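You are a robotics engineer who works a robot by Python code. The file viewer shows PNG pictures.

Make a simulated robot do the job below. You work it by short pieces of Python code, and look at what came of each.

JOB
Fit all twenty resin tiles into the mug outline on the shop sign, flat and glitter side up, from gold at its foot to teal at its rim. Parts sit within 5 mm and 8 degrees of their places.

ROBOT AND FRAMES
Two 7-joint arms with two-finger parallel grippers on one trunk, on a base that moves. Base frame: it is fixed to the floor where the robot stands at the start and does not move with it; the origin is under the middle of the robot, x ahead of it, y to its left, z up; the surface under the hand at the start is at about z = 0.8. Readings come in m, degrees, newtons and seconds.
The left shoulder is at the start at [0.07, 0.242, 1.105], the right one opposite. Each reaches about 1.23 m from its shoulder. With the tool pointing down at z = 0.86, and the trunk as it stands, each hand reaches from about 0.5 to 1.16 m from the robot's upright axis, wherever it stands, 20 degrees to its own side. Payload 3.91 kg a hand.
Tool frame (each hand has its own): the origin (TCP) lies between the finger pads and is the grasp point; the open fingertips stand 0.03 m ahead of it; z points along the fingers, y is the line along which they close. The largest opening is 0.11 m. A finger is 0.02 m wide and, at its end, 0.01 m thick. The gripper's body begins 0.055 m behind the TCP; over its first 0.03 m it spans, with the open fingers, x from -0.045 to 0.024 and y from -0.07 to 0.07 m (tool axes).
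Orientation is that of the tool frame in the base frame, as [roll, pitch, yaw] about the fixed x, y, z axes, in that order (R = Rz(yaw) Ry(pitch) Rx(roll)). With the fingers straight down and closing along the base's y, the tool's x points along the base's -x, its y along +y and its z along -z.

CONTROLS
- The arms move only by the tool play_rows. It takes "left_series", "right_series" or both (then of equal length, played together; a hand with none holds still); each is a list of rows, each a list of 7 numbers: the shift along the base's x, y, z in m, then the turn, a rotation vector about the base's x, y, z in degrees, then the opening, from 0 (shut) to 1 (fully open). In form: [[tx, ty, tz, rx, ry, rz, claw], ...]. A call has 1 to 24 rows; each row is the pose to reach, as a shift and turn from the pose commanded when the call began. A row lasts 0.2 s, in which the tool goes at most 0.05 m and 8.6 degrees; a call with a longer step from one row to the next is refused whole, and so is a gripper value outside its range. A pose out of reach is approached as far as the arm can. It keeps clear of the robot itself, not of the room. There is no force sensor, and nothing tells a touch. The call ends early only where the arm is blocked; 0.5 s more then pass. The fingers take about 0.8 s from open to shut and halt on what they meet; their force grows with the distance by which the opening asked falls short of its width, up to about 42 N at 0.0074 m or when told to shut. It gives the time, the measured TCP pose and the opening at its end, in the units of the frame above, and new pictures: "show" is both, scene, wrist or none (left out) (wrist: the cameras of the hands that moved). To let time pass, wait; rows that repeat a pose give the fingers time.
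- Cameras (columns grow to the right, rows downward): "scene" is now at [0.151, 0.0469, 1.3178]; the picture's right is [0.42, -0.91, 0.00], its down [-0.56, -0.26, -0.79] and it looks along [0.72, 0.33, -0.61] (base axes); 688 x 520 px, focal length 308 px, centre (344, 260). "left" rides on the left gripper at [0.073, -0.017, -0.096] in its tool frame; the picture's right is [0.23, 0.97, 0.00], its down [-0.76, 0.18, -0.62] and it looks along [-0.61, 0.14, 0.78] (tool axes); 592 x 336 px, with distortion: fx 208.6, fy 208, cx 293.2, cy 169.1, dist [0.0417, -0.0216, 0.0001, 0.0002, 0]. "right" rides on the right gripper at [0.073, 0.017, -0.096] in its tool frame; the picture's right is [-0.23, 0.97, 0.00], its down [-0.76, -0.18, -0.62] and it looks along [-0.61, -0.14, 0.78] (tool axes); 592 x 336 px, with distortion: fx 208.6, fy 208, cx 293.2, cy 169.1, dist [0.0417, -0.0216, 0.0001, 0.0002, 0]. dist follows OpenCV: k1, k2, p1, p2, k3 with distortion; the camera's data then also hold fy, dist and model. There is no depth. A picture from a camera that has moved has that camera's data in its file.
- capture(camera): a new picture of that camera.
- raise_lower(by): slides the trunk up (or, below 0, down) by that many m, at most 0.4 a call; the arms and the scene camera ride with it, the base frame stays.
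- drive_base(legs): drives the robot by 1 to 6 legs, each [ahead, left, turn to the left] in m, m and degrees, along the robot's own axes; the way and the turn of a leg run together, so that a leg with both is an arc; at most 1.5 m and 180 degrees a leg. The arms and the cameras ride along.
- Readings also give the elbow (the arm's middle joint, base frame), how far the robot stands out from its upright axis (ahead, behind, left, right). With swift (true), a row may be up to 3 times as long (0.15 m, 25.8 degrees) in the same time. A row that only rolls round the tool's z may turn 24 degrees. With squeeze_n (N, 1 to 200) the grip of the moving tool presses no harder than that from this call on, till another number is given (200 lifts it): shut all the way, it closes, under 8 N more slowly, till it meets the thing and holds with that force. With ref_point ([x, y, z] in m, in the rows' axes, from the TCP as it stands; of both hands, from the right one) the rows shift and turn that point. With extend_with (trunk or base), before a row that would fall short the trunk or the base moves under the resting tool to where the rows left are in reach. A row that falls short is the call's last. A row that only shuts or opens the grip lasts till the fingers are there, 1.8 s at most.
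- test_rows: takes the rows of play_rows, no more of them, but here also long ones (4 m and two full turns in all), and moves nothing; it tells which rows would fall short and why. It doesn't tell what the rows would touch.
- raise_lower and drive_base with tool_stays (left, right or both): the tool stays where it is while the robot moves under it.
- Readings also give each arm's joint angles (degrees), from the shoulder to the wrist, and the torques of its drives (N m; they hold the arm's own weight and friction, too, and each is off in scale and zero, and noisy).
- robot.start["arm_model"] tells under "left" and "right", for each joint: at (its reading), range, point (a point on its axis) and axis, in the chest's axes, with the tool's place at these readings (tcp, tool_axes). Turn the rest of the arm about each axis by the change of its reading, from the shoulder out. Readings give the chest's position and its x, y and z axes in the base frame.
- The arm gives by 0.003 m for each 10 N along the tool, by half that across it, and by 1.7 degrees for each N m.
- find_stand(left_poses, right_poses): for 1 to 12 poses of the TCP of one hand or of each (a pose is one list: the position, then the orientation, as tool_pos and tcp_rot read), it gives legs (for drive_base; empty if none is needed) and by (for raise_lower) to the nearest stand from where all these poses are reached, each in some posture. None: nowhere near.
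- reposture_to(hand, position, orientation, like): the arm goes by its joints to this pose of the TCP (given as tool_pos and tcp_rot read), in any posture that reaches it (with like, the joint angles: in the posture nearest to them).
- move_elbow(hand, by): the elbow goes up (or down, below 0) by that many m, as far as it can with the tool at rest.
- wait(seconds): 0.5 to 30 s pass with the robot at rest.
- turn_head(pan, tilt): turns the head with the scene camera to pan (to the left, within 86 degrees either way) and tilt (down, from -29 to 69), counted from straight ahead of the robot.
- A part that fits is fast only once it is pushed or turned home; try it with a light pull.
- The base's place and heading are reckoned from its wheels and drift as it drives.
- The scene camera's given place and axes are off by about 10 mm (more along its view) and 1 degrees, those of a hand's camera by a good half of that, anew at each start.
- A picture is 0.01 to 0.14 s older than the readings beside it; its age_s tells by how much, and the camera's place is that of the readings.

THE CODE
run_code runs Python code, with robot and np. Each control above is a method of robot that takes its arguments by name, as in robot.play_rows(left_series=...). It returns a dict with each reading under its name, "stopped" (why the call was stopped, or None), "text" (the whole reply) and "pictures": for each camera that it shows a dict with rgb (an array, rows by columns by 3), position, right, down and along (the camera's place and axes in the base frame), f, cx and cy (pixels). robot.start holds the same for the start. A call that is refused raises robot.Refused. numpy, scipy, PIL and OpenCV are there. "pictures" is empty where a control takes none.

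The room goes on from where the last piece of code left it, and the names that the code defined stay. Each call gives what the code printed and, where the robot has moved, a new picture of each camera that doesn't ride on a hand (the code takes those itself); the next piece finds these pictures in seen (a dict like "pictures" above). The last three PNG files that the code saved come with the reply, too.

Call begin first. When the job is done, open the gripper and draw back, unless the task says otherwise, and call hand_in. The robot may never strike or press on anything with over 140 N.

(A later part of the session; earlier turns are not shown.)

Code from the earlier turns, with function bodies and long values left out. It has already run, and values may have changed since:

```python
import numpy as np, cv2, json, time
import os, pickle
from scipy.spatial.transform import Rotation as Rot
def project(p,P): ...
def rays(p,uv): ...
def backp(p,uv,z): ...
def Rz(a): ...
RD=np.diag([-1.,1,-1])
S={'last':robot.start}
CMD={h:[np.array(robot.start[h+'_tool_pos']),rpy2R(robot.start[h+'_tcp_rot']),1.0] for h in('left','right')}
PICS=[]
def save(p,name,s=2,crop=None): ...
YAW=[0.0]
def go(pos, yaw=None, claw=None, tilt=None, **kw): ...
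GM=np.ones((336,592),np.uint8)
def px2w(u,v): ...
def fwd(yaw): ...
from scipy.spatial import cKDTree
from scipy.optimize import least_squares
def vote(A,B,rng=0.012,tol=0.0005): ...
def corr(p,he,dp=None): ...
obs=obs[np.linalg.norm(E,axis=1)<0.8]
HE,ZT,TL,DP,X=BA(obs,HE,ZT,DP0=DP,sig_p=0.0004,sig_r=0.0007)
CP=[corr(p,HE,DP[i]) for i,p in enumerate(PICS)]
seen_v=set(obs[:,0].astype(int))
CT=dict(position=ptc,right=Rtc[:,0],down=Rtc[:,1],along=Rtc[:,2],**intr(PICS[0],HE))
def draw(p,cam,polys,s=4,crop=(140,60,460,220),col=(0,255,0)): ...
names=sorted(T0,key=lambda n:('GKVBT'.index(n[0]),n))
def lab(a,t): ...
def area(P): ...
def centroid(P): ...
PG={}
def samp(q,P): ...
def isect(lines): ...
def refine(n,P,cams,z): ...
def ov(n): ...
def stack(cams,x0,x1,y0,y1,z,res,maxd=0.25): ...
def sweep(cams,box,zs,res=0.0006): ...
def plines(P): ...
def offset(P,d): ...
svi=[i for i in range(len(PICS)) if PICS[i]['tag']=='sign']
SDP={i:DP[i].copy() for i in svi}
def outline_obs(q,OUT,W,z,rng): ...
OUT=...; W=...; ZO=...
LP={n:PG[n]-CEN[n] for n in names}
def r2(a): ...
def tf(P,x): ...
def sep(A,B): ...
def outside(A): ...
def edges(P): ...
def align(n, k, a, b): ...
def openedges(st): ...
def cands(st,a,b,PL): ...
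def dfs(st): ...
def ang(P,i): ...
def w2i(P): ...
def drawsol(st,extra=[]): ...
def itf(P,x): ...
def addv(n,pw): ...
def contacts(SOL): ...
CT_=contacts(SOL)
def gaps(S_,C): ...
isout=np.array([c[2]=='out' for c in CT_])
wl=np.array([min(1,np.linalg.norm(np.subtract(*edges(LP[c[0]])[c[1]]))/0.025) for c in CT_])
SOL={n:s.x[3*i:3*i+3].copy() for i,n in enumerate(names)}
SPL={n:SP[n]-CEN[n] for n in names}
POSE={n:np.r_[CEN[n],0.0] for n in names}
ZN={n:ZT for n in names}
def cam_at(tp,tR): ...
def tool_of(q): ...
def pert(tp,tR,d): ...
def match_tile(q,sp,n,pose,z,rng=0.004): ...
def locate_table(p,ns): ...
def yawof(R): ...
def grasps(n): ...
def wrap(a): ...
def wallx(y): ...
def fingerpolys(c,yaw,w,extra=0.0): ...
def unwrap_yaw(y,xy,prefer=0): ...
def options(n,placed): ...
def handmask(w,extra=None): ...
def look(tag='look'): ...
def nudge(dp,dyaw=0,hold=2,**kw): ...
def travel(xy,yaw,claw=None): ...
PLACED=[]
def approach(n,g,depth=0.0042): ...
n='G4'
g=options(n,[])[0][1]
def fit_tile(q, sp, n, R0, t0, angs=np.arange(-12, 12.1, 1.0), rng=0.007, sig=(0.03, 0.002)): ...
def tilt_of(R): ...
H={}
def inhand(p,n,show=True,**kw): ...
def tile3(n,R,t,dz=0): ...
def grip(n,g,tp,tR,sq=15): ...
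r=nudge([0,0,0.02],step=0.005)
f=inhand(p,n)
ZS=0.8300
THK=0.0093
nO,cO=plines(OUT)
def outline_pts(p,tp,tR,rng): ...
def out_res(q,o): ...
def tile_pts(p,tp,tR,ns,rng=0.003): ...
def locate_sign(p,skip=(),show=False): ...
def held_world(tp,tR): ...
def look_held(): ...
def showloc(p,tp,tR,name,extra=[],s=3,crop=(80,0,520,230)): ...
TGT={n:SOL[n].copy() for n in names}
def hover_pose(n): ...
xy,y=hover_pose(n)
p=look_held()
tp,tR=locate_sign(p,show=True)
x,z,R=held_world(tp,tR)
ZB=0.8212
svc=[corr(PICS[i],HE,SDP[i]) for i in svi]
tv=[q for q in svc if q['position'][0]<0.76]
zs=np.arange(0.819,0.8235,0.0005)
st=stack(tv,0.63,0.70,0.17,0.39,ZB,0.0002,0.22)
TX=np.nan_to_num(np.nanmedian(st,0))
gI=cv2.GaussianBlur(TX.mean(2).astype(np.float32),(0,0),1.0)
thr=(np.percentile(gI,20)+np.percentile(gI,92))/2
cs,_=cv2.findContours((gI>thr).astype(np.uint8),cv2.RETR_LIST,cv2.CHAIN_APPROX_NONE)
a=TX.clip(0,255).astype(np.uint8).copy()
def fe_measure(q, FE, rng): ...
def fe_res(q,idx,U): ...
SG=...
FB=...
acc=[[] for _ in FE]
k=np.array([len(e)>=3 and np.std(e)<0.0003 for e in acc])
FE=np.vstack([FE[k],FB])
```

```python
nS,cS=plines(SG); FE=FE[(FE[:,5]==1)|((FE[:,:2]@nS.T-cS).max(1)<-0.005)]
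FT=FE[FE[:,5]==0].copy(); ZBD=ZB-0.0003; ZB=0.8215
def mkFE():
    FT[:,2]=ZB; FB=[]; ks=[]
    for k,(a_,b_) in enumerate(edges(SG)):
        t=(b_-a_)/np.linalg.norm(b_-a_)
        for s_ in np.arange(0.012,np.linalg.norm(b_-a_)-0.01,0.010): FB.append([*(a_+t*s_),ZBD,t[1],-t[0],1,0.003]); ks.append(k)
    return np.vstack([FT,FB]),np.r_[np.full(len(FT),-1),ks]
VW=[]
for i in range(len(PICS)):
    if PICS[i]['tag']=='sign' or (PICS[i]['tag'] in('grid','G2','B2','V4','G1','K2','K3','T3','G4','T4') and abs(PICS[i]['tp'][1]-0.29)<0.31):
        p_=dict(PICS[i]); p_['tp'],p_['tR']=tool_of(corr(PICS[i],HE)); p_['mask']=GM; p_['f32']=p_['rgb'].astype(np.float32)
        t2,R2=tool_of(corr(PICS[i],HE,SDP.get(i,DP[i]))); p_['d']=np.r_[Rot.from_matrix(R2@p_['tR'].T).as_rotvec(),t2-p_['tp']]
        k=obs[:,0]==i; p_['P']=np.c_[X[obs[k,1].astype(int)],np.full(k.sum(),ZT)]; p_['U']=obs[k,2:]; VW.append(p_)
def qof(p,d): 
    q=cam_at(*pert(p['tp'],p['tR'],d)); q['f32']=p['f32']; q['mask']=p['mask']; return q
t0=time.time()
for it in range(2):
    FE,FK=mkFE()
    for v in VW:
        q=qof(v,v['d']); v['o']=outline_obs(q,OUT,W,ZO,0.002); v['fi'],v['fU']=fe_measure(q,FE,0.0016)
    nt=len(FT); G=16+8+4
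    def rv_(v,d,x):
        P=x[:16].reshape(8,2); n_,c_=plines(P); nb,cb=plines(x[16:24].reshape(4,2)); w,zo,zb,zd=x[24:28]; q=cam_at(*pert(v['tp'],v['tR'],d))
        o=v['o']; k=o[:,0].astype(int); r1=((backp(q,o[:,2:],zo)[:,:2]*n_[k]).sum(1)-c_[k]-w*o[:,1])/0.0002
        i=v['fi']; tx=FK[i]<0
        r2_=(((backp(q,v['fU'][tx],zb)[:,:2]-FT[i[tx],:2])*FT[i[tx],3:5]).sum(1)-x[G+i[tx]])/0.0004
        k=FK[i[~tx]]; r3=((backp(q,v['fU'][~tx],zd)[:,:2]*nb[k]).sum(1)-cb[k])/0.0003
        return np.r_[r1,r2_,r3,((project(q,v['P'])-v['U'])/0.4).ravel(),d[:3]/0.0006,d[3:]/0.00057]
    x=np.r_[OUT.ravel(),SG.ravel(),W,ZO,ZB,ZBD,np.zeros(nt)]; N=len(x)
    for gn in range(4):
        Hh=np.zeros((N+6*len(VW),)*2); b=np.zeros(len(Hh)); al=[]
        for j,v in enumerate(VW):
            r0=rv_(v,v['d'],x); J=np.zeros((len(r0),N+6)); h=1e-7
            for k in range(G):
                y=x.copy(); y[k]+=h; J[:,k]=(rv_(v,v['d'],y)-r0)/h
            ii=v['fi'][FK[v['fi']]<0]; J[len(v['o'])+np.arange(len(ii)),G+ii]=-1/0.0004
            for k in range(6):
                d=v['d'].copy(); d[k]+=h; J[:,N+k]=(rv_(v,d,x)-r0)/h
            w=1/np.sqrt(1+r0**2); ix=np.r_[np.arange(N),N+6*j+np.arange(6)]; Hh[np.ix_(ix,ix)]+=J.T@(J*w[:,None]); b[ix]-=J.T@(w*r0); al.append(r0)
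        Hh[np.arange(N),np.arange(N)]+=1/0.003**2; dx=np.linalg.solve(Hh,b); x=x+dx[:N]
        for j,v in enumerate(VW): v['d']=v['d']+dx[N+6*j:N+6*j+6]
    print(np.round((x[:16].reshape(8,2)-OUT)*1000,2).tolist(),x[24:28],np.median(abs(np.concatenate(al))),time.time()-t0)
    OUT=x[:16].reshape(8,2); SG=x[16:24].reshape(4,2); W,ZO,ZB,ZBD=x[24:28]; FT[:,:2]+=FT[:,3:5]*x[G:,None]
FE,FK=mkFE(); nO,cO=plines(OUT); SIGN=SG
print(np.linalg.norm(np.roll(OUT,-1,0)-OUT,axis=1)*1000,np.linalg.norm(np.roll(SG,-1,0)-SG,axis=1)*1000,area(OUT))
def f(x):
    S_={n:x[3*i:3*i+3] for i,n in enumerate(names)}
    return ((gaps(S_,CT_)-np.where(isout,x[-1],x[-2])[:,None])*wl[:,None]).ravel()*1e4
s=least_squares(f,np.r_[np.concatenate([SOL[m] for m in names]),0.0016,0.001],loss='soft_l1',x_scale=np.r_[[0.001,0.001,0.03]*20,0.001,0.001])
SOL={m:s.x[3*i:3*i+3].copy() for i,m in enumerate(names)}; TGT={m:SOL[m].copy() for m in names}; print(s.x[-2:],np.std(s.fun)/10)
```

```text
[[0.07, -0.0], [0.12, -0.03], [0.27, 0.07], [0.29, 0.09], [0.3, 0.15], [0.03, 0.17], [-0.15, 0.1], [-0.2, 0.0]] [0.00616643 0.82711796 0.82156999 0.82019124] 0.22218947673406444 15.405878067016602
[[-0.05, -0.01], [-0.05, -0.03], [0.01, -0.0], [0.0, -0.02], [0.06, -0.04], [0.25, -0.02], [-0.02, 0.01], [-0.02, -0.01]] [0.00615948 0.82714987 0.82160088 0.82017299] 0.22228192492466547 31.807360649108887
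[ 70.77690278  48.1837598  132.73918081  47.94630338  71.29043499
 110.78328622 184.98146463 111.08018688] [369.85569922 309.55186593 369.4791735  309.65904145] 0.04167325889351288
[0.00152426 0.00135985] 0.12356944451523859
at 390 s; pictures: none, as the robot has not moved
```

```python
ZS=0.8296; THK=0.0094
def locate_sign(p,skip=(),show=False):
    d=np.zeros(6); ns=[m for m in PLACED if m not in skip]
    if 'f32' not in p: p['f32']=p['rgb'].astype(np.float32)
    for it,rng in enumerate((0.003,0.002,0.0018)):
        tp,tR=pert(p['tp'],p['tR'],d); o=outline_pts(p,tp,tR,rng); T=tile_pts(p,tp,tR,ns); fi,fU=fe_measure(qof(p,d),FE,rng*0.9)
        if it==0: k=FE[fi,5]==1; fi,fU=fi[k],fU[k]
        P=np.vstack([np.zeros((0,3))]+[np.c_[tf(SPL[m],POSE[m])[a],np.full(len(a),ZS)] for m,(a,U) in T.items()]); U=np.vstack([np.zeros((0,2))]+[U for a,U in T.values()])
        def f(d):
            q=cam_at(*pert(p['tp'],p['tR'],d)); return np.r_[out_res(q,o),fe_res(q,fi,fU)/np.where(FE[fi,5]==1,0.0003,0.0004),((project(q,P)-U)/0.3).ravel(),d[:3]/0.0006,d[3:]/0.0007]
        s=least_squares(f,d,loss='soft_l1',x_scale=0.001); d=s.x
    sd=np.sqrt(np.diag(np.linalg.inv(s.jac.T@s.jac)))
    p['o']=o;p['T']=T;p['d']=d;p['fi']=fi;p['fU']=fU
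    p['info']='sd %s pts %d/%d/%d res %.2f d %s'%(np.round(sd[3:]*1000,2),len(o),len(fi),len(P),np.median(abs(s.fun)),np.round(d[3:]*1000,1))
    if show: print('  loc:',p['info'])
    return pert(p['tp'],p['tR'],d)
def clearance(n,x,others=None):
    A=tf(LP[n],x); return min([-(A@nO.T-cO).max()]+[sep(A,tf(LP[m],POSE[m])) for m in (PLACED if others is None else others) if m!=n])
def measure(verbose=True):
    n=H['n']; p=look_held(); f=p['fit']; moved=0
    if f is not None:
        # compare in the picture: has the tile moved in the hand?
        L=np.c_[SPL[n],np.zeros(len(SPL[n]))][f['a']]; moved=np.abs((project(CT,L@H['R'].T+H['t'])-f['U']).mean(0)).max()
        if moved>0.3 or tilt_of(H['R'].T@f['R'])>2.5:
            print('  tile moved in hand by %.2f px'%moved,np.round((f['t']-H['t'])*1000,2),'tilt %.1f'%tilt_of(f['R'])); H['fits']=[]
        H.setdefault('fits',[]).append(f); H['t']=np.mean([a['t'] for a in H['fits']],0); H['R']=Rot.from_matrix([a['R'] for a in H['fits']]).mean().as_matrix()
    tp,tR=locate_sign(p); x,z,R=held_world(tp,tR); e=TGT[n][:2]-x[:2]; ey=wrap(np.degrees(TGT[n][2]-x[2]))
    m=dict(p=p,tp=tp,tR=tR,x=x,z=z,e=e,ey=ey,tip=tp[2]-0.03,clear=clearance(n,x),tilt=tilt_of(R),moved=moved)
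    if verbose: print('  err',np.round(e*1000,2),'%.2f deg  drop %.1f tip %.1f clear %.2f tilt %.1f |'%(ey,(z-ZS)*1000,(m['tip']-ZS)*1000,m['clear']*1000,m['tilt']),p['info'])
    return m
def tip_goal(n):
    c=TGT[n][:2]-(CMD['left'][1]@H['t'])[:2]; F=fingerpolys(c,YAW[0],H['g']['w']-0.001,0.006)
    z=ZS-(0.03-H['t'][2])+0.0006
    if any(((f@nO.T-cO).max()>-0.001) for f in F): z=max(z,ZO+0.0009)
    if any(sep(f,tf(LP[m],POSE[m]))<0.001 for f in F for m in PLACED if m!=n): z=max(z,ZS+0.0007)
    return z
def lower(n):
    ztip=tip_goal(n); zh=ZS+THK+0.0025-(0.03-H['t'][2])
    m=measure()
    for it in range(8):
        if np.linalg.norm(m['e'])<0.0004 and abs(m['ey'])<0.3 and abs(m['tip']-zh)<0.0012: break
        gn=1 if it==0 else 0.7
        nudge(np.r_[m['e']*gn,(zh-m['tip'])*gn],m['ey'] if abs(m['ey'])>0.15 else 0,hold=3,step=0.005); m=measure()
    for it in range(14):
        dz=ztip-m['tip']
        if -0.0005<dz<0.0004 and np.linalg.norm(m['e'])<(0.00035 if it<7 else 0.0005) and abs(m['ey'])<0.35: return m
        if m['moved']>0.6 or m['tilt']>4: print('  the tile is disturbed'); return None
        dz=max(dz*0.8,-0.0025)
        if m['clear']<0.0004 and dz<0: dz=0
        nudge(np.r_[m['e']*0.6,dz],m['ey']*0.8 if abs(m['ey'])>0.2 else 0,hold=3,step=0.002); m=measure()
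    print('  not converged'); return None
H['fits']=[]
m=lower(n)
if m: showloc(m['p'],m['tp'],m['tR'],'a.png',[tile3(n,m['tR']@H['R'],m['tp']+m['tR']@H['t'])])
```

```text
err [-0.88 -0.93] -0.08 deg  drop 15.9 tip 12.4 clear 0.82 tilt 0.2 | sd [0.07 0.13 0.2 ] pts 6/64/0 res 0.21 d [ 2.  -0.   0.3]
  err [0.03 0.41] 0.04 deg  drop 13.3 tip 9.8 clear 1.30 tilt 0.2 | sd [0.07 0.13 0.2 ] pts 5/69/0 res 0.25 d [0.3 0.  1. ]
  err [0.02 0.38] -0.02 deg  drop 13.4 tip 9.9 clear 1.34 tilt 0.2 | sd [0.07 0.13 0.2 ] pts 5/68/0 res 0.28 d [0.4 0.  1.1]
  err [0.16 0.97] 0.03 deg  drop 10.9 tip 7.4 clear 1.15 tilt 0.3 | sd [0.07 0.12 0.19] pts 6/71/0 res 0.33 d [-0.8  0.5  0.2]
  err [0.28 0.26] -0.05 deg  drop 8.3 tip 4.8 clear 1.10 tilt 0.3 | sd [0.06 0.12 0.19] pts 6/69/0 res 0.24 d [ 0.3 -1.4 -0.3]
  err [-0.63  0.94] -0.01 deg  drop 6.3 tip 2.8 clear 1.95 tilt 0.1 | sd [0.06 0.12 0.18] pts 6/69/0 res 0.26 d [0.6 1.1 0. ]
  err [-0.57  0.26] 0.07 deg  drop 5.0 tip 1.5 clear 1.87 tilt 0.3 | sd [0.07 0.13 0.2 ] pts 6/67/0 res 0.37 d [ 1.1 -1.   0. ]
left at [0.7196 0.3691 0.8617] err mm [ 0.8 -0.3  4.4] deg [ 0.28 -0.04  0.04] w 0.0477 j [71.3, 62.3, -74.3, 110.0, 81.2, -91.7, 82.8]
  err [-0.06 -0.2 ] -0.05 deg  drop 4.5 tip 1.0 clear 1.12 tilt 0.2 | sd [0.06 0.12 0.18] pts 5/67/0 res 0.23 d [ 1.7  0.2 -0.2]
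left at [0.721  0.3681 0.8584] err mm [ 2.2 -1.2  3.2] deg [0.16 0.12 0.04] w 0.0477 j [71.1, 62.3, -74.4, 109.9, 81.2, -91.7, 82.7]
  tile moved in hand by 1.07 px [ 0.12 -0.   -1.72] tilt 0.5
  err [-0.16 -0.18] 0.22 deg  drop 4.7 tip -0.5 clear 1.28 tilt 0.4 | sd [0.06 0.12 0.19] pts 5/67/0 res 0.24 d [-1.4  0.1 -0.7]
  the tile is disturbed
at 399 s; pictures: scene
```

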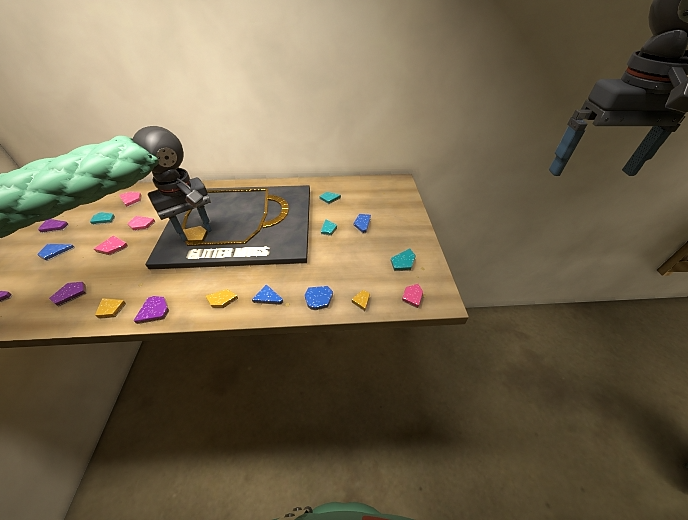

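```python
m0=measure(); save(draw(m0['p'],cam_at(m0['tp'],m0['tR']),[],crop=(200,50,400,200),s=6),'a.png',1)
nudge([0,0,0.012],step=0.004,hold=3); m=measure()
# height of the floor inside the outline, from the rim's inner wall and from the texture
allv=[qof(v,v['d']) for v in VW]
prof=[]
for q in allv:
    for k,(a_,b_) in enumerate(edges(OUT)):
        for side in (0,1):
            a2,b2=(a_,b_) if side==0 else edges(offset(OUT,W))[k]
            dd=(q['position'][:2]-a2)@nO[k]*(1 if side else -1); mid=(a2+b2)/2
            if dd>0.08 and np.linalg.norm(q['position'][:2]-mid)<0.15 and k in(0,1,2,6,7):
                zz=np.linspace(ZO+0.004,ZO-0.014,181); s_=np.linspace(0.35,0.65,40)
                Q=np.concatenate([np.broadcast_to(a2+s_[None,:,None]*(b2-a2),(181,40,2)),np.broadcast_to(zz[:,None,None],(181,40,1))],-1)
                I,ok=samp(q,Q)
                if ok.all(): prof.append((side,k,np.repeat(I.mean(1)[:,None],24,1)))
prof.sort(key=lambda t:t[:2]); print([t[:2] for t in prof])
a=np.hstack([t[2] for t in prof]).clip(0,255); a=(255*(a/255)**0.7).astype(np.uint8); a=cv2.resize(a,None,fx=1,fy=3)
for z in (0,2,4,6,8,10): cv2.line(a,(0,(40+z*10)*3+1),(a.shape[1],(40+z*10)*3+1),(0,255,0),1)
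save(a,'b.png',1)
```

```text
err [-0.13 -0.12] 0.22 deg  drop 4.8 tip -0.5 clear 1.31 tilt 0.3 | sd [0.06 0.12 0.19] pts 5/68/0 res 0.24 d [-1.4  0.1 -0.7]
  err [-0.09 -0.41] 0.23 deg  drop 12.3 tip 6.9 clear 1.05 tilt 0.2 | sd [0.07 0.13 0.2 ] pts 5/65/0 res 0.27 d [ 0.1 -0.7 -0.3]
[(0, 0), (0, 1), (0, 1), (0, 1), (0, 6), (0, 7), (1, 2), (1, 7)]
at 400 s; pictures: scene, a.png, b.png
```

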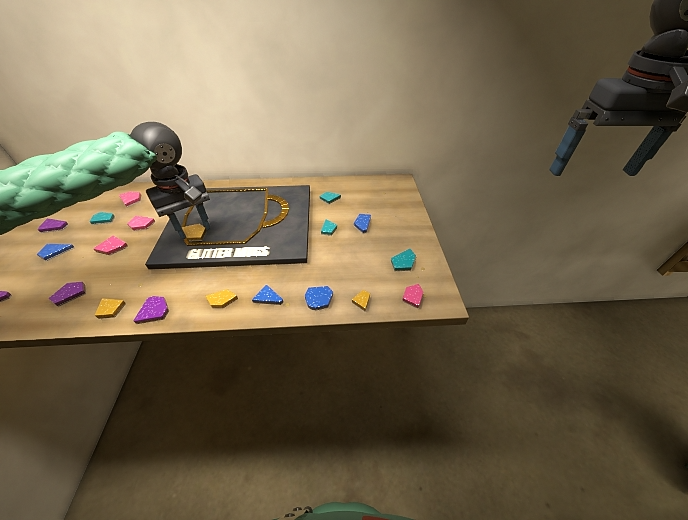

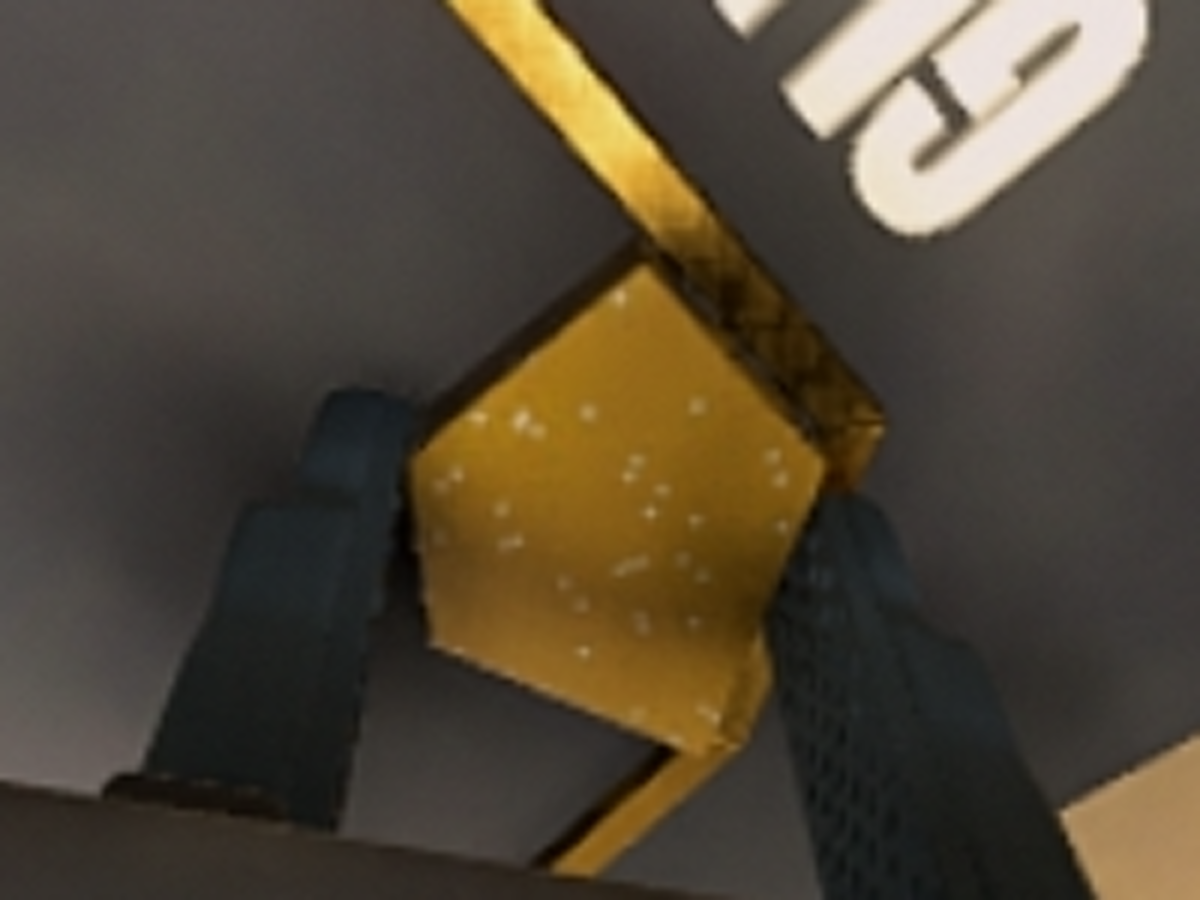

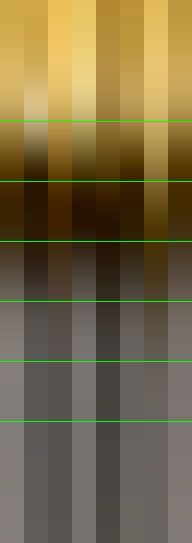

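```python
for q in CP: q.pop('f32',None)
zs=np.arange(0.796,0.810,0.001)
def sweep2(cams,c,hw,zs,res=0.0004):
    use=[q for q in cams if np.linalg.norm(q['position']-np.r_[c,0.8])<0.24]
    box=(c[0]-hw,c[0]+hw,c[1]-hw,c[1]+hw); ok=~(np.isnan(stack(use,*box,zs[0],res)).any((1,2,3))|np.isnan(stack(use,*box,zs[-1],res)).any((1,2,3)))
    use=[q for q,k in zip(use,ok) if k]; out=[]
    for z in zs:
        st=stack(use,*box,z,res); g=np.log(st[...,2]+10)-np.log(st[...,0]+10); Hs=[]
        for a in g:
            h=cv2.GaussianBlur(a,(0,0),1.5)-cv2.GaussianBlur(a,(0,0),8); Hs.append(h/h.std())
        out.append(np.var(np.mean(Hs,0)))
    return np.round(out,2),len(use)
gd=[CP[i] for i in sorted(seen_v)]
for c in [px2w(1403,537),px2w(600,608),px2w(453,316)+[0,0.002],px2w(1022,670)]:
    v,k=sweep2(gd,c,0.009,zs); print(c,k,zs[v.argmax()],v)
ims=[]
for i in (136,137,140,141):
    ims.append(cv2.resize(PICS[i]['rgb'][50:150,240:360],None,fx=5,fy=5,interpolation=cv2.INTER_CUBIC))
    q=CP[i]
    for z,col in((ZT,(0,255,0)),(ZT-0.009,(255,255,0)),(ZT-0.013,(0,255,255))):
        for u in (project(q,np.c_[PG['K3'],np.full(5,z)])-[240,50]+0.5)*5: cv2.circle(ims[-1],tuple(int(v) for v in u),2,col,-1)
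save(np.vstack([np.hstack(ims[:2]),np.hstack(ims[2:])]),'a.png',1)
```

```text
[ 0.6304 -0.1724] 5 0.802 [0.29 0.31 0.32 0.34 0.36 0.37 0.38 0.38 0.37 0.34 0.31 0.28 0.25 0.24
 0.24]
[0.5736 0.47  ] 7 0.803 [0.15 0.16 0.17 0.19 0.2  0.22 0.23 0.24 0.24 0.22 0.22 0.21 0.2  0.19
 0.18]
[0.8072 0.5896] 7 0.802 [0.24 0.22 0.22 0.24 0.27 0.31 0.32 0.32 0.29 0.25 0.21 0.17 0.15 0.13
 0.11]
[0.524  0.1324] 9 0.81 [0.2  0.21 0.23 0.28 0.33 0.37 0.41 0.45 0.49 0.54 0.6  0.65 0.72 0.78
 0.83]
at 400 s; pictures: a.png
```

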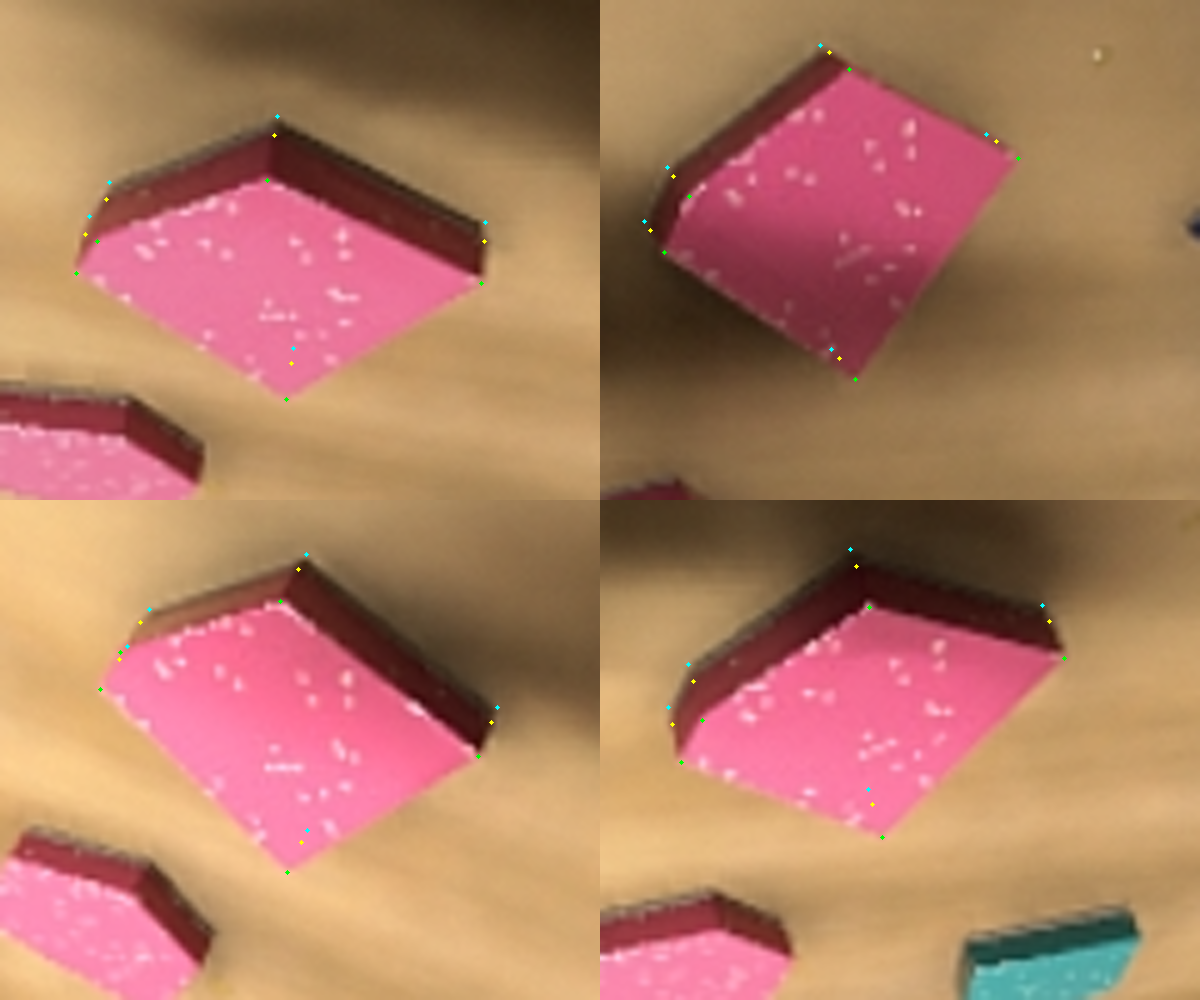

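```python
ZS=0.8342; THK=0.0125
def lower(n,hover=True):
    ztip=tip_goal(n); near=any(sep(tf(LP[n],TGT[n]),tf(LP[m],POSE[m]))<0.005 for m in PLACED if m!=n)
    zh=(ZS if near else ZO)+THK+0.0025-(0.03-H['t'][2])
    m=measure()
    for it in range(8 if hover else 0):
        if np.linalg.norm(m['e'])<0.0005 and abs(m['ey'])<0.3 and m['tip']-zh<0.002: break
        gn=1 if it==0 else 0.7
        nudge(np.r_[m['e']*gn,(zh-m['tip'])*gn],m['ey'] if abs(m['ey'])>0.15 else 0,hold=3,step=0.005); m=measure()
    for it in range(18):
        dz=ztip-m['tip']
        if -0.0005<dz<0.0005 and np.linalg.norm(m['e'])<(0.00033 if it<10 else 0.0005) and abs(m['ey'])<0.35: return m
        if m['moved']>0.6 or m['tilt']>4: print('  the tile is disturbed'); return None
        dz=max(dz*0.7,-0.0025)
        if m['clear']<0.0004 and dz<0: dz=0
        nudge(np.r_[m['e']*0.6,dz],m['ey']*0.8 if abs(m['ey'])>0.2 else 0,hold=3,step=0.002); m=measure()
    print('  not converged'); return None
def release(n,m):
    w=S['last']['left_width']
    r=go(CMD['left'][0],claw=(w+0.006)/0.11,hold=3,minclear=0.006)
    POSE[n]=m['x'].copy(); ZN[n]=ZS
    if n not in PLACED: PLACED.append(n)
    nudge([0,0,0.012],step=0.004,hold=0); print('  released, width',r['left_width'])
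def survey(views,show=None):
    # joint fit of the views and of all placed tiles
    Vs=[]
    for v in views:
        if v is not None: go(v[:3],v[3],claw=None,hold=2,minclear=0.008)
        p=look(); tp,tR=locate_sign(p,skip=PLACED[-1:]); q=cam_at(tp,tR); p['F']={}
        for m in PLACED:
            c=np.r_[POSE[m][:2],ZS]; u=project(q,c)
            if not(0<u[0]<592 and 0<u[1]<230): continue
            f=fit_tile(q,p['sp'],m,Rz(np.degrees(POSE[m][2])),c,angs=[0,-1.5,1.5,-3,3] if m==PLACED[-1] else [0],rng=0.003,sig=(0.03,0.001))
            if f is not None and f['k']>=8: p['F'][m]=f
        Vs.append(p)
    ms=[m for m in PLACED if any(m in p['F'] for p in Vs)]; nv=len(Vs); last=PLACED[-1]
    def f(x):
        R=[]; ps={m:x[6*nv+1+3*i:6*nv+4+3*i] for i,m in enumerate(ms)}; z=x[6*nv]
        for j,p in enumerate(Vs):
            d=x[6*j:6*j+6]; q=cam_at(*pert(p['tp'],p['tR'],d)); R+=[out_res(q,p['o']),fe_res(q,p['fi'],p['fU'])/np.where(FE[p['fi'],5]==1,0.0003,0.0004),d[:3]/0.0006,d[3:]/0.0007]
            if p['F']:
                P=np.vstack([tf(SPL[m][F['a']],ps[m]) for m,F in p['F'].items()]); U=np.vstack([F['U'] for F in p['F'].values()])
                R.append(((project(q,np.c_[P,np.full(len(P),z)])-U)/0.2).ravel())
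        for m in ms: R.append((ps[m]-POSE[m])/(np.array([0.00015,0.00015,0.005])*(30 if m==last else 1)))
        return np.r_[np.concatenate(R),(z-ZS)/0.0003]
    x0=np.r_[np.concatenate([p['d'] for p in Vs]),ZS,np.concatenate([POSE[m] for m in ms])]
    s=least_squares(f,x0,loss='soft_l1',x_scale='jac',max_nfev=15)
    for i,m in enumerate(ms):
        new=s.x[6*nv+1+3*i:6*nv+4+3*i].copy(); dm=(new-POSE[m]); POSE[m]=new
        F=[p['F'][m] for p in Vs if m in p['F']]; Rm=Rot.from_matrix([a['R'] for a in F]).mean().as_matrix(); dzm=np.mean([a['t'][2] for a in F])-ZS
        if m==last or np.linalg.norm(dm[:2])>0.0003 or show=='all': print('  %s moved %s %.2f deg; off its place %s %.2f deg; clear %.2f; tilt %.1f dz %.1f views %d'%(m,np.round(dm[:2]*1000,2),np.degrees(dm[2]),np.round((new-SOL[m])[:2]*1000,2),wrap(np.degrees(new[2]-SOL[m][2])),clearance(m,new)*1000,tilt_of(Rm),dzm*1000,len(F)))
    print('  glitter plane z %.4f; not seen:'%s.x[6*nv],[m for m in PLACED if m not in ms])
    p=Vs[-1]; tp,tR=pert(p['tp'],p['tR'],s.x[6*nv-6:6*nv])
    if show: showloc(p,tp,tR,'s.png',s=2.5,crop=(40,0,560,230))
    return Vs
m=lower(n,hover=False)
if m:
    release(n,m); c=POSE[n][:2]
    Vs=survey([[c[0]+0.01,c[1]-0.01,0.895,YAW[0]],[c[0]+0.01,c[1]-0.02,0.895,-60]],show=True)
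```

```text
err [-0.09 -0.41] 0.21 deg  drop 7.7 tip 2.3 clear 1.05 tilt 0.2 | sd [0.07 0.13 0.2 ] pts 5/65/0 res 0.26 d [ 0.1 -0.7 -0.3]
  err [ 0.05 -0.82] 0.26 deg  drop 5.5 tip 0.1 clear 0.63 tilt 0.1 | sd [0.07 0.13 0.2 ] pts 6/65/0 res 0.24 d [-0.1 -0.1  0.6]
  err [ 0.26 -0.23] 0.19 deg  drop 2.7 tip -2.6 clear 1.00 tilt 0.2 | sd [0.06 0.12 0.18] pts 6/68/0 res 0.26 d [-0.3 -0.2  0.2]
  err [-0.58  0.33] 0.31 deg  drop 1.4 tip -3.9 clear 1.81 tilt 0.2 | sd [0.07 0.13 0.2 ] pts 5/68/0 res 0.35 d [ 0.  -0.1 -0.2]
  err [ 0.3  -0.33] -0.30 deg  drop 0.2 tip -5.1 clear 0.67 tilt 0.5 | sd [0.06 0.12 0.18] pts 5/68/0 res 0.24 d [ 0.4 -0.3 -0. ]
  err [ 0.34 -0.03] -0.29 deg  drop 0.8 tip -4.5 clear 0.91 tilt 0.5 | sd [0.06 0.12 0.18] pts 5/67/0 res 0.21 d [0.3 0.1 0.2]
  err [0.37 0.27] 0.24 deg  drop 0.5 tip -4.9 clear 0.90 tilt 0.5 | sd [0.06 0.12 0.18] pts 5/68/0 res 0.21 d [ 0.5  0.7 -0.4]
  err [-0.58 -0.38] 0.30 deg  drop 1.2 tip -4.1 clear 1.35 tilt 0.6 | sd [0.06 0.13 0.19] pts 5/66/0 res 0.26 d [ 0.9 -0.1  0.2]
  err [ 0.5  -0.18] -0.24 deg  drop 0.6 tip -4.8 clear 0.71 tilt 0.5 | sd [0.06 0.13 0.19] pts 5/67/0 res 0.27 d [ 0.8  0.2 -0.5]
  err [ 0.47 -0.18] -0.23 deg  drop 0.6 tip -4.8 clear 0.73 tilt 0.5 | sd [0.06 0.13 0.18] pts 5/67/0 res 0.24 d [ 0.8  0.2 -0.5]
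  err [-0.49  0.21] 0.32 deg  drop 0.6 tip -4.8 clear 1.72 tilt 0.5 | sd [0.06 0.13 0.18] pts 5/67/0 res 0.19 d [0.8 0.7 0.4]
  err [0.61 0.42] -0.24 deg  drop 0.3 tip -5.1 clear 0.80 tilt 0.3 | sd [0.06 0.12 0.18] pts 5/71/0 res 0.24 d [-0.3  0.7 -0.6]
  err [-0.28 -0.29] -0.21 deg  drop 1.0 tip -4.4 clear 1.10 tilt 0.3 | sd [0.06 0.12 0.18] pts 5/67/0 res 0.20 d [ 0.4 -0.6 -0.4]
  released, width 0.0539
  G4 moved [ 0.22 -0.37] -0.59 deg; off its place [ 0.5  -0.07] -0.38 deg; clear 1.65; tilt 0.3 dz 0.7 views 2
  glitter plane z 0.8342; not seen: []
at 418 s; pictures: scene, s.png
```

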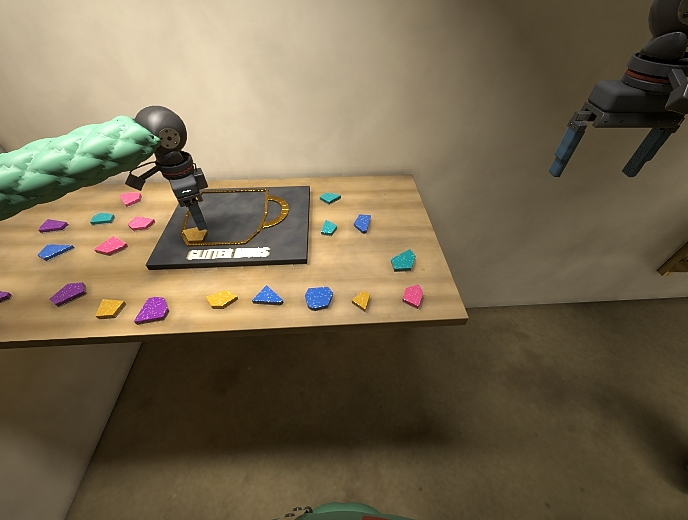

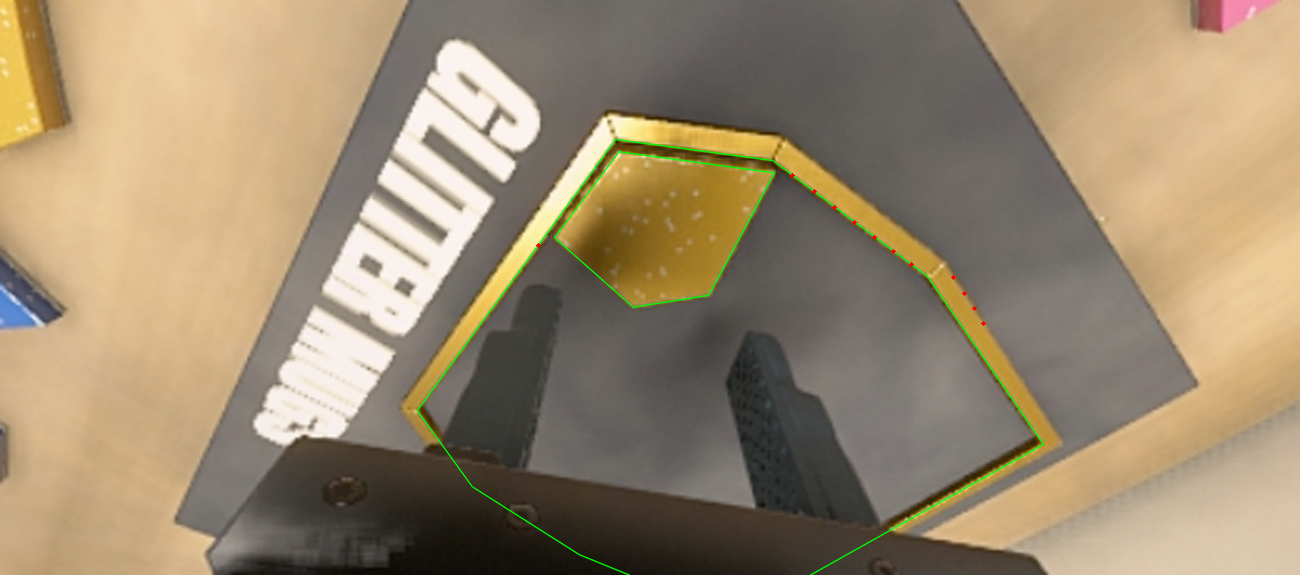

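```python
def replan(nxt,bonus=0.00035):
    free=[m for m in names if m not in PLACED]; C=[c for c in CT_ if c[0] in free or c[2] in free]
    fixed=lambda m: m=='out' or m in PLACED
    bo=np.array([bonus if (c[0]==nxt and fixed(c[2])) or (c[2]==nxt and fixed(c[0])) else 0 for c in C])
    def f(x):
        S_={m:POSE[m] for m in PLACED}; S_.update({m:x[3*i:3*i+3] for i,m in enumerate(free)})
        g=gaps(S_,C)+bo[:,None]
        return np.r_[np.exp(-(g-0.0015)/0.0008).ravel(),((x-x0).reshape(-1,3)/[0.004,0.004,0.1]).ravel()]
    x0=np.concatenate([SOL[m] for m in free])
    s=least_squares(f,np.concatenate([TGT[m] for m in free]),x_scale=np.r_[[0.001,0.001,0.03]*len(free)],max_nfev=12)
    for i,m in enumerate(free): TGT[m]=s.x[3*i:3*i+3].copy()
    S_={m:POSE[m] if m in PLACED else TGT[m] for m in names}; g=gaps(S_,C)
    print('  plan: %s shift %s %.2f deg, clear %.2f; least joint left %.2f'%(nxt,np.round((TGT[nxt]-SOL[nxt])[:2]*1000,2),np.degrees(TGT[nxt][2]-SOL[nxt][2]),clearance(nxt,TGT[nxt])*1000,g.min()*1000))
def approach(n,g,depth=0.0042):
    c=tf(g['c'],POSE[n]); travel(c,g['y1'],min(1,(g['w']+0.014)/0.11))
    zg=ZN[n]-depth+0.03
    go([c[0],c[1],zg+0.016],hold=2,minclear=0.008)
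    for it,dz in enumerate([0.005]+[0]*9):
        p=look(); tp,tR,k=locate_table(p,[m for m in names if m not in PLACED])
        e=np.r_[c,zg+dz]-tp; ey=wrap(g['y1']-yawof(tR))
        if it>1 and abs(e[2])<0.00045 and np.abs(e[:2]).max()<0.0011: break
        nudge(e*(1 if it<1 else 0.8 if it<2 else 0.6),ey if it==0 else 0,step=0.006,hold=4)
    print('  pick err',np.round(e*1000,2),round(ey,2),'specks',k,'steps',it,'elbow z',S['last']['left_elbow'][2])
    return p,tp,tR
def lower(n,hover=True,verbose=False):
    ztip=tip_goal(n); near=any(sep(tf(LP[n],TGT[n]),tf(LP[m],POSE[m]))<0.005 for m in PLACED if m!=n)
    zh=(ZS if near else ZO)+THK+0.0025-(0.03-H['t'][2]); log=[]
    def ms():
        m=measure(verbose); log.append('%.1f:%.1f,%.1f'%((m['z']-ZS)*1000,*(m['e']*1000))); H['m']=m; return m
    m=ms()
    for it in range(8 if hover else 0):
        if np.linalg.norm(m['e'])<0.0006 and abs(m['ey'])<0.4 and m['tip']-zh<0.002: break
        gn=0.9 if it==0 else 0.55
        nudge(np.r_[m['e']*gn,(zh-m['tip'])*gn],m['ey']*0.8 if abs(m['ey'])>0.25 else 0,hold=3,step=0.005); m=ms()
    ok=False
    for it in range(24):
        dz=ztip-m['tip']
        if -0.0006<dz<0.0005 and np.linalg.norm(m['e'])<(0.00036 if it<11 else 0.00055) and abs(m['ey'])<0.45: ok=True; break
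        if m['moved']>0.6 or m['tilt']>4: print('  the tile is disturbed'); break
        dz=max(dz*0.6,-0.0025)
        if m['clear']<0.0004 and dz<0: dz=0
        nudge(np.r_[m['e']*0.4,dz],m['ey']*0.5 if abs(m['ey'])>0.35 else 0,hold=3,step=0.002); m=ms()
    print('  ',' '.join(log))
    print('  end: err',np.round(m['e']*1000,2),'%.2f deg  drop %.1f tip %.1f clear %.2f tilt %.1f |'%(m['ey'],(m['z']-ZS)*1000,(m['tip']-ZS)*1000,m['clear']*1000,m['tilt']),m['p']['info'])
    return m if ok else None
def pick(n,g,depth=None):
    p,tp,tR=approach(n,g,depth or (0.0042 if g['over'] else 0.0048))
    grip(n,g,tp,tR); r=nudge([0,0,0.02],step=0.005); p=look(); f=inhand(p,n)
    assert f is not None and abs(r['left_width']-g['w'])<0.003 and tilt_of(f['R'])<3 and f['t'][2]<0.0278,('bad grip',r['left_width'])
    H['R'],H['t']=f['R'],f['t']; H['fits']=[f]
def carry(n):
    xy,y=hover_pose(n); travel(xy,y); go([xy[0],xy[1],ZS+THK+0.009+H['t'][2]],hold=3,minclear=0.008)
def after(n):
    c=POSE[n][:2]; y=YAW[0]; ctr=np.array([0.79,0.32]); a=c+0.01*fwd(y)+(ctr-c)*0.15; a[0]=min(a[0],0.885)
    y2=y-100 if y>-40 else y+100; b=c+(ctr-c)*0.35; b[0]=min(b[0],0.865)
    go([*CMD['left'][0][:2],0.897],minclear=0.006)
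    return survey([[*a,0.897,y],[*b,0.897,y2]],show=True)
def do_tile(n,opt=0):
    print('==',n); replan(n); g=options(n,PLACED)[opt][1]
    print('  grasp edge',g['k'],'yaw',round(g['y1']),round(g['y2']),'over' if g['over'] else '')
    pick(n,g); carry(n); m=lower(n)
    if m is None:
        m=H['m']; showloc(m['p'],m['tp'],m['tR'],'a.png',[tile3(n,m['tR']@H['R'],m['tp']+m['tR']@H['t'])]); return False
    release(n,m); after(n); pickle.dump((POSE,PLACED),open('state.pkl','wb')); return True
t0=time.time(); do_tile('G1',1); print(time.time()-t0)
```

```text
== G1
  plan: G1 shift [-0.07  0.14] -0.17 deg, clear 1.17; least joint left 1.11
  grasp edge 2 yaw -96 93 
  pick err [-0.25  0.32 -0.17] -0.3 specks 22 steps 3 elbow z 1.1191
  width 0.0412 want 0.0416
  in hand: shift [-1.1   0.27  0.15] turn [-0.19 -0.21 -0.49] t [-10.4   2.7  25.5] tilt 0.3 k 21/25 rms 0.13
  in hand: shift [ 0.11 -0.02 -0.17] turn [ 0.    0.15 -0.04] t [-10.3   2.7  25.4] tilt 0.1 k 20/25 rms 0.13
   20.5:-2.1,-0.2 15.4:0.1,0.7 14.2:0.0,0.2 11.9:-0.7,0.2 9.2:-0.1,-0.3 6.8:-0.1,-0.4 4.2:-0.0,0.2 2.0:0.2,-0.7 2.0:0.2,-0.8 1.7:0.7,-0.2 1.2:0.6,-0.2 0.5:-0.1,-0.2
  end: err [-0.1  -0.22] -0.16 deg  drop 0.5 tip -3.8 clear 0.90 tilt 0.5 | sd [0.15 0.12 0.27] pts 6/64/0 res 0.16 d [ 0.7 -0.1 -0.1]
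  released, width 0.0472
  G4 moved [-0.1   0.43] 0.45 deg; off its place [0.4  0.35] 0.08 deg; clear 1.19; tilt 0.1 dz 0.1 views 2
  G1 moved [0.11 0.07] 0.08 deg; off its place [0.14 0.43] 0.07 deg; clear 1.33; tilt 0.6 dz 0.1 views 2
  glitter plane z 0.8343; not seen: []
58.89375567436218
at 454 s; pictures: scene, s.png
```

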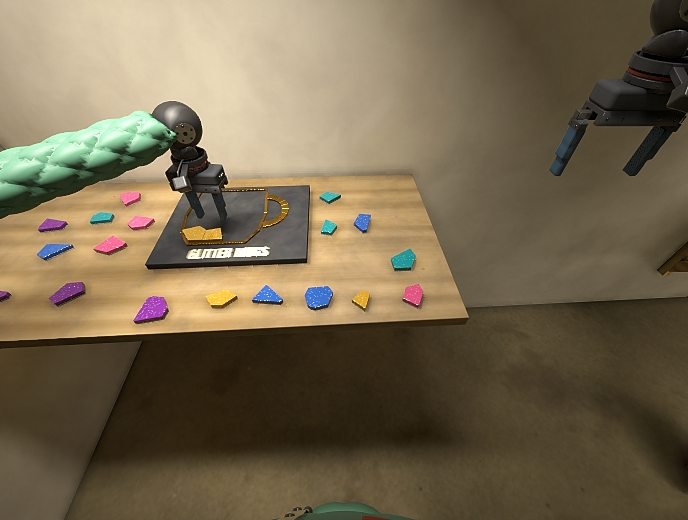

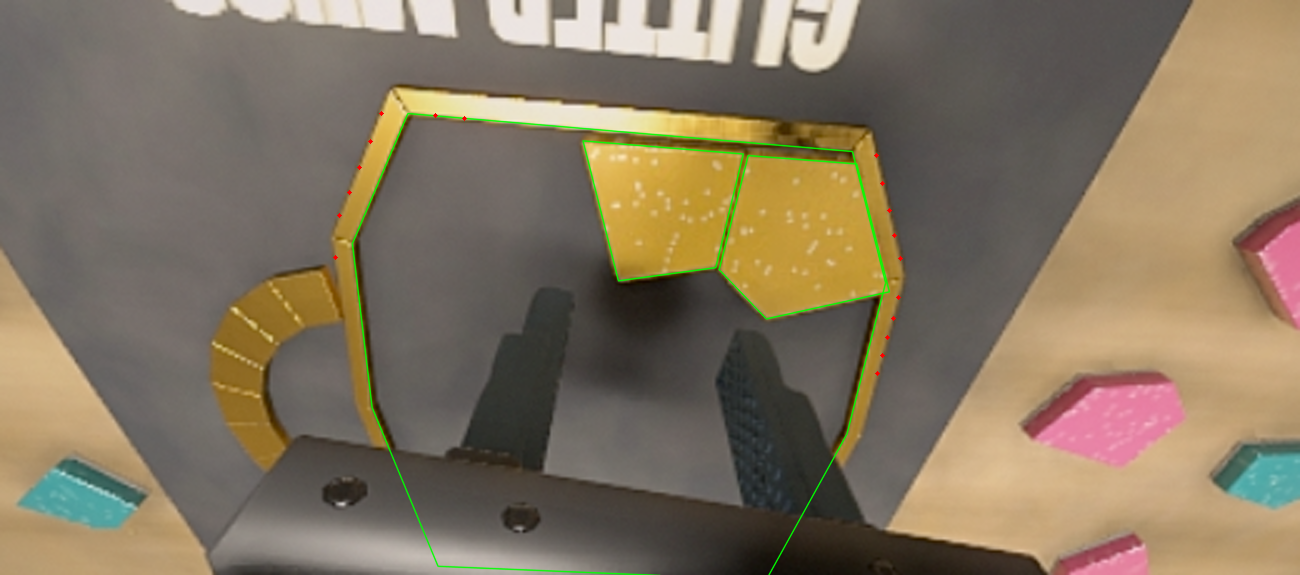

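```python
t0=time.time()
ok=do_tile('G2',0)
if ok: ok=do_tile('G3',0)
print(ok,time.time()-t0)
```

```text
== G2
  plan: G2 shift [-0.09  0.05] -0.20 deg, clear 1.02; least joint left 1.02
  grasp edge 3 yaw -67 -210 
  pick err [ 0.86  0.54 -0.21] 0.45 specks 26 steps 2 elbow z 1.0445
  width 0.0381 want 0.0381
  in hand: shift [ 0.03 -0.97 -0.32] turn [-0.26 -0.37 -0.74] t [ 0.4  2.2 25.1] tilt 0.4 k 26/31 rms 0.09
  in hand: shift [ 0.01 -0.01 -0.02] turn [0.1  0.09 0.03] t [ 0.4  2.2 25.1] tilt 0.3 k 26/31 rms 0.10
   21.4:-3.1,-0.6 8.0:0.3,0.8 8.2:0.2,0.7 7.9:0.2,-0.7 8.3:0.3,-0.0 6.0:0.4,-0.5 3.2:0.5,-0.2 1.7:-0.2,-0.5 1.5:-0.2,0.3 1.1:-0.1,0.0
  end: err [-0.09  0.03] 0.02 deg  drop 1.1 tip -4.0 clear 1.10 tilt 0.5 | sd [0.1  0.1  0.06] pts 11/32/7 res 0.29 d [-0.7 -0.5 -0.4]
  released, width 0.0441
  G2 moved [-0.15  0.48] -0.06 deg; off its place [-0.16  0.49] -0.28 deg; clear 0.96; tilt 0.7 dz 0.4 views 2
  glitter plane z 0.8343; not seen: []
== G3
  plan: G3 shift [-0.01  0.55] -0.15 deg, clear 1.07; least joint left 1.07
  grasp edge 0 yaw 50 -93 over
left at [ 0.5394 -0.0386  0.8519] err mm [ 0.2 -0.4 -3.4] deg [ 0.15 -0.13 -0.23] w 0.0511 j [74.2, 27.8, -83.6, 125.5, 77.3, -97.3, 145.6]
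  pick err [0.22 0.57 0.01] -0.23 specks 39 steps 8 elbow z 0.9845
  width 0.0375 want 0.0373
  in hand: shift [-0.29 -0.15  0.79] turn [ 1.08 -1.53 -0.56] t [-2.6  2.7 26.6] tilt 1.9 k 12/14 rms 0.19
  in hand: shift [-0.1   0.03  0.23] turn [ 0.2  -0.35 -0.2 ] t [-2.7  2.8 26.8] tilt 2.3 k 11/14 rms 0.18
   21.4:-0.1,-0.5 16.3:-1.1,-0.5 16.5:-1.1,-0.7 16.2:-0.0,-0.1 13.6:-0.8,-0.1 11.1:-0.8,-0.0 8.3:0.2,0.1 6.5:-0.1,0.1 5.9:-0.1,0.3 5.3:0.1,-0.1
  end: err [ 0.11 -0.13] 0.07 deg  drop 5.3 tip 0.8 clear 0.96 tilt 0.3 | sd [0.04 0.05 0.1 ] pts 4/94/55 res 0.38 d [ 0.5 -0.5 -0.7]
  released, width 0.0433
  G3 moved [ 0.01 -0.85] 0.25 deg; off its place [-0.11 -0.17] 0.03 deg; clear 0.91; tilt 0.2 dz 0.1 views 2
  glitter plane z 0.8343; not seen: []
True 101.25324273109436
at 525 s; pictures: scene, s.png
```

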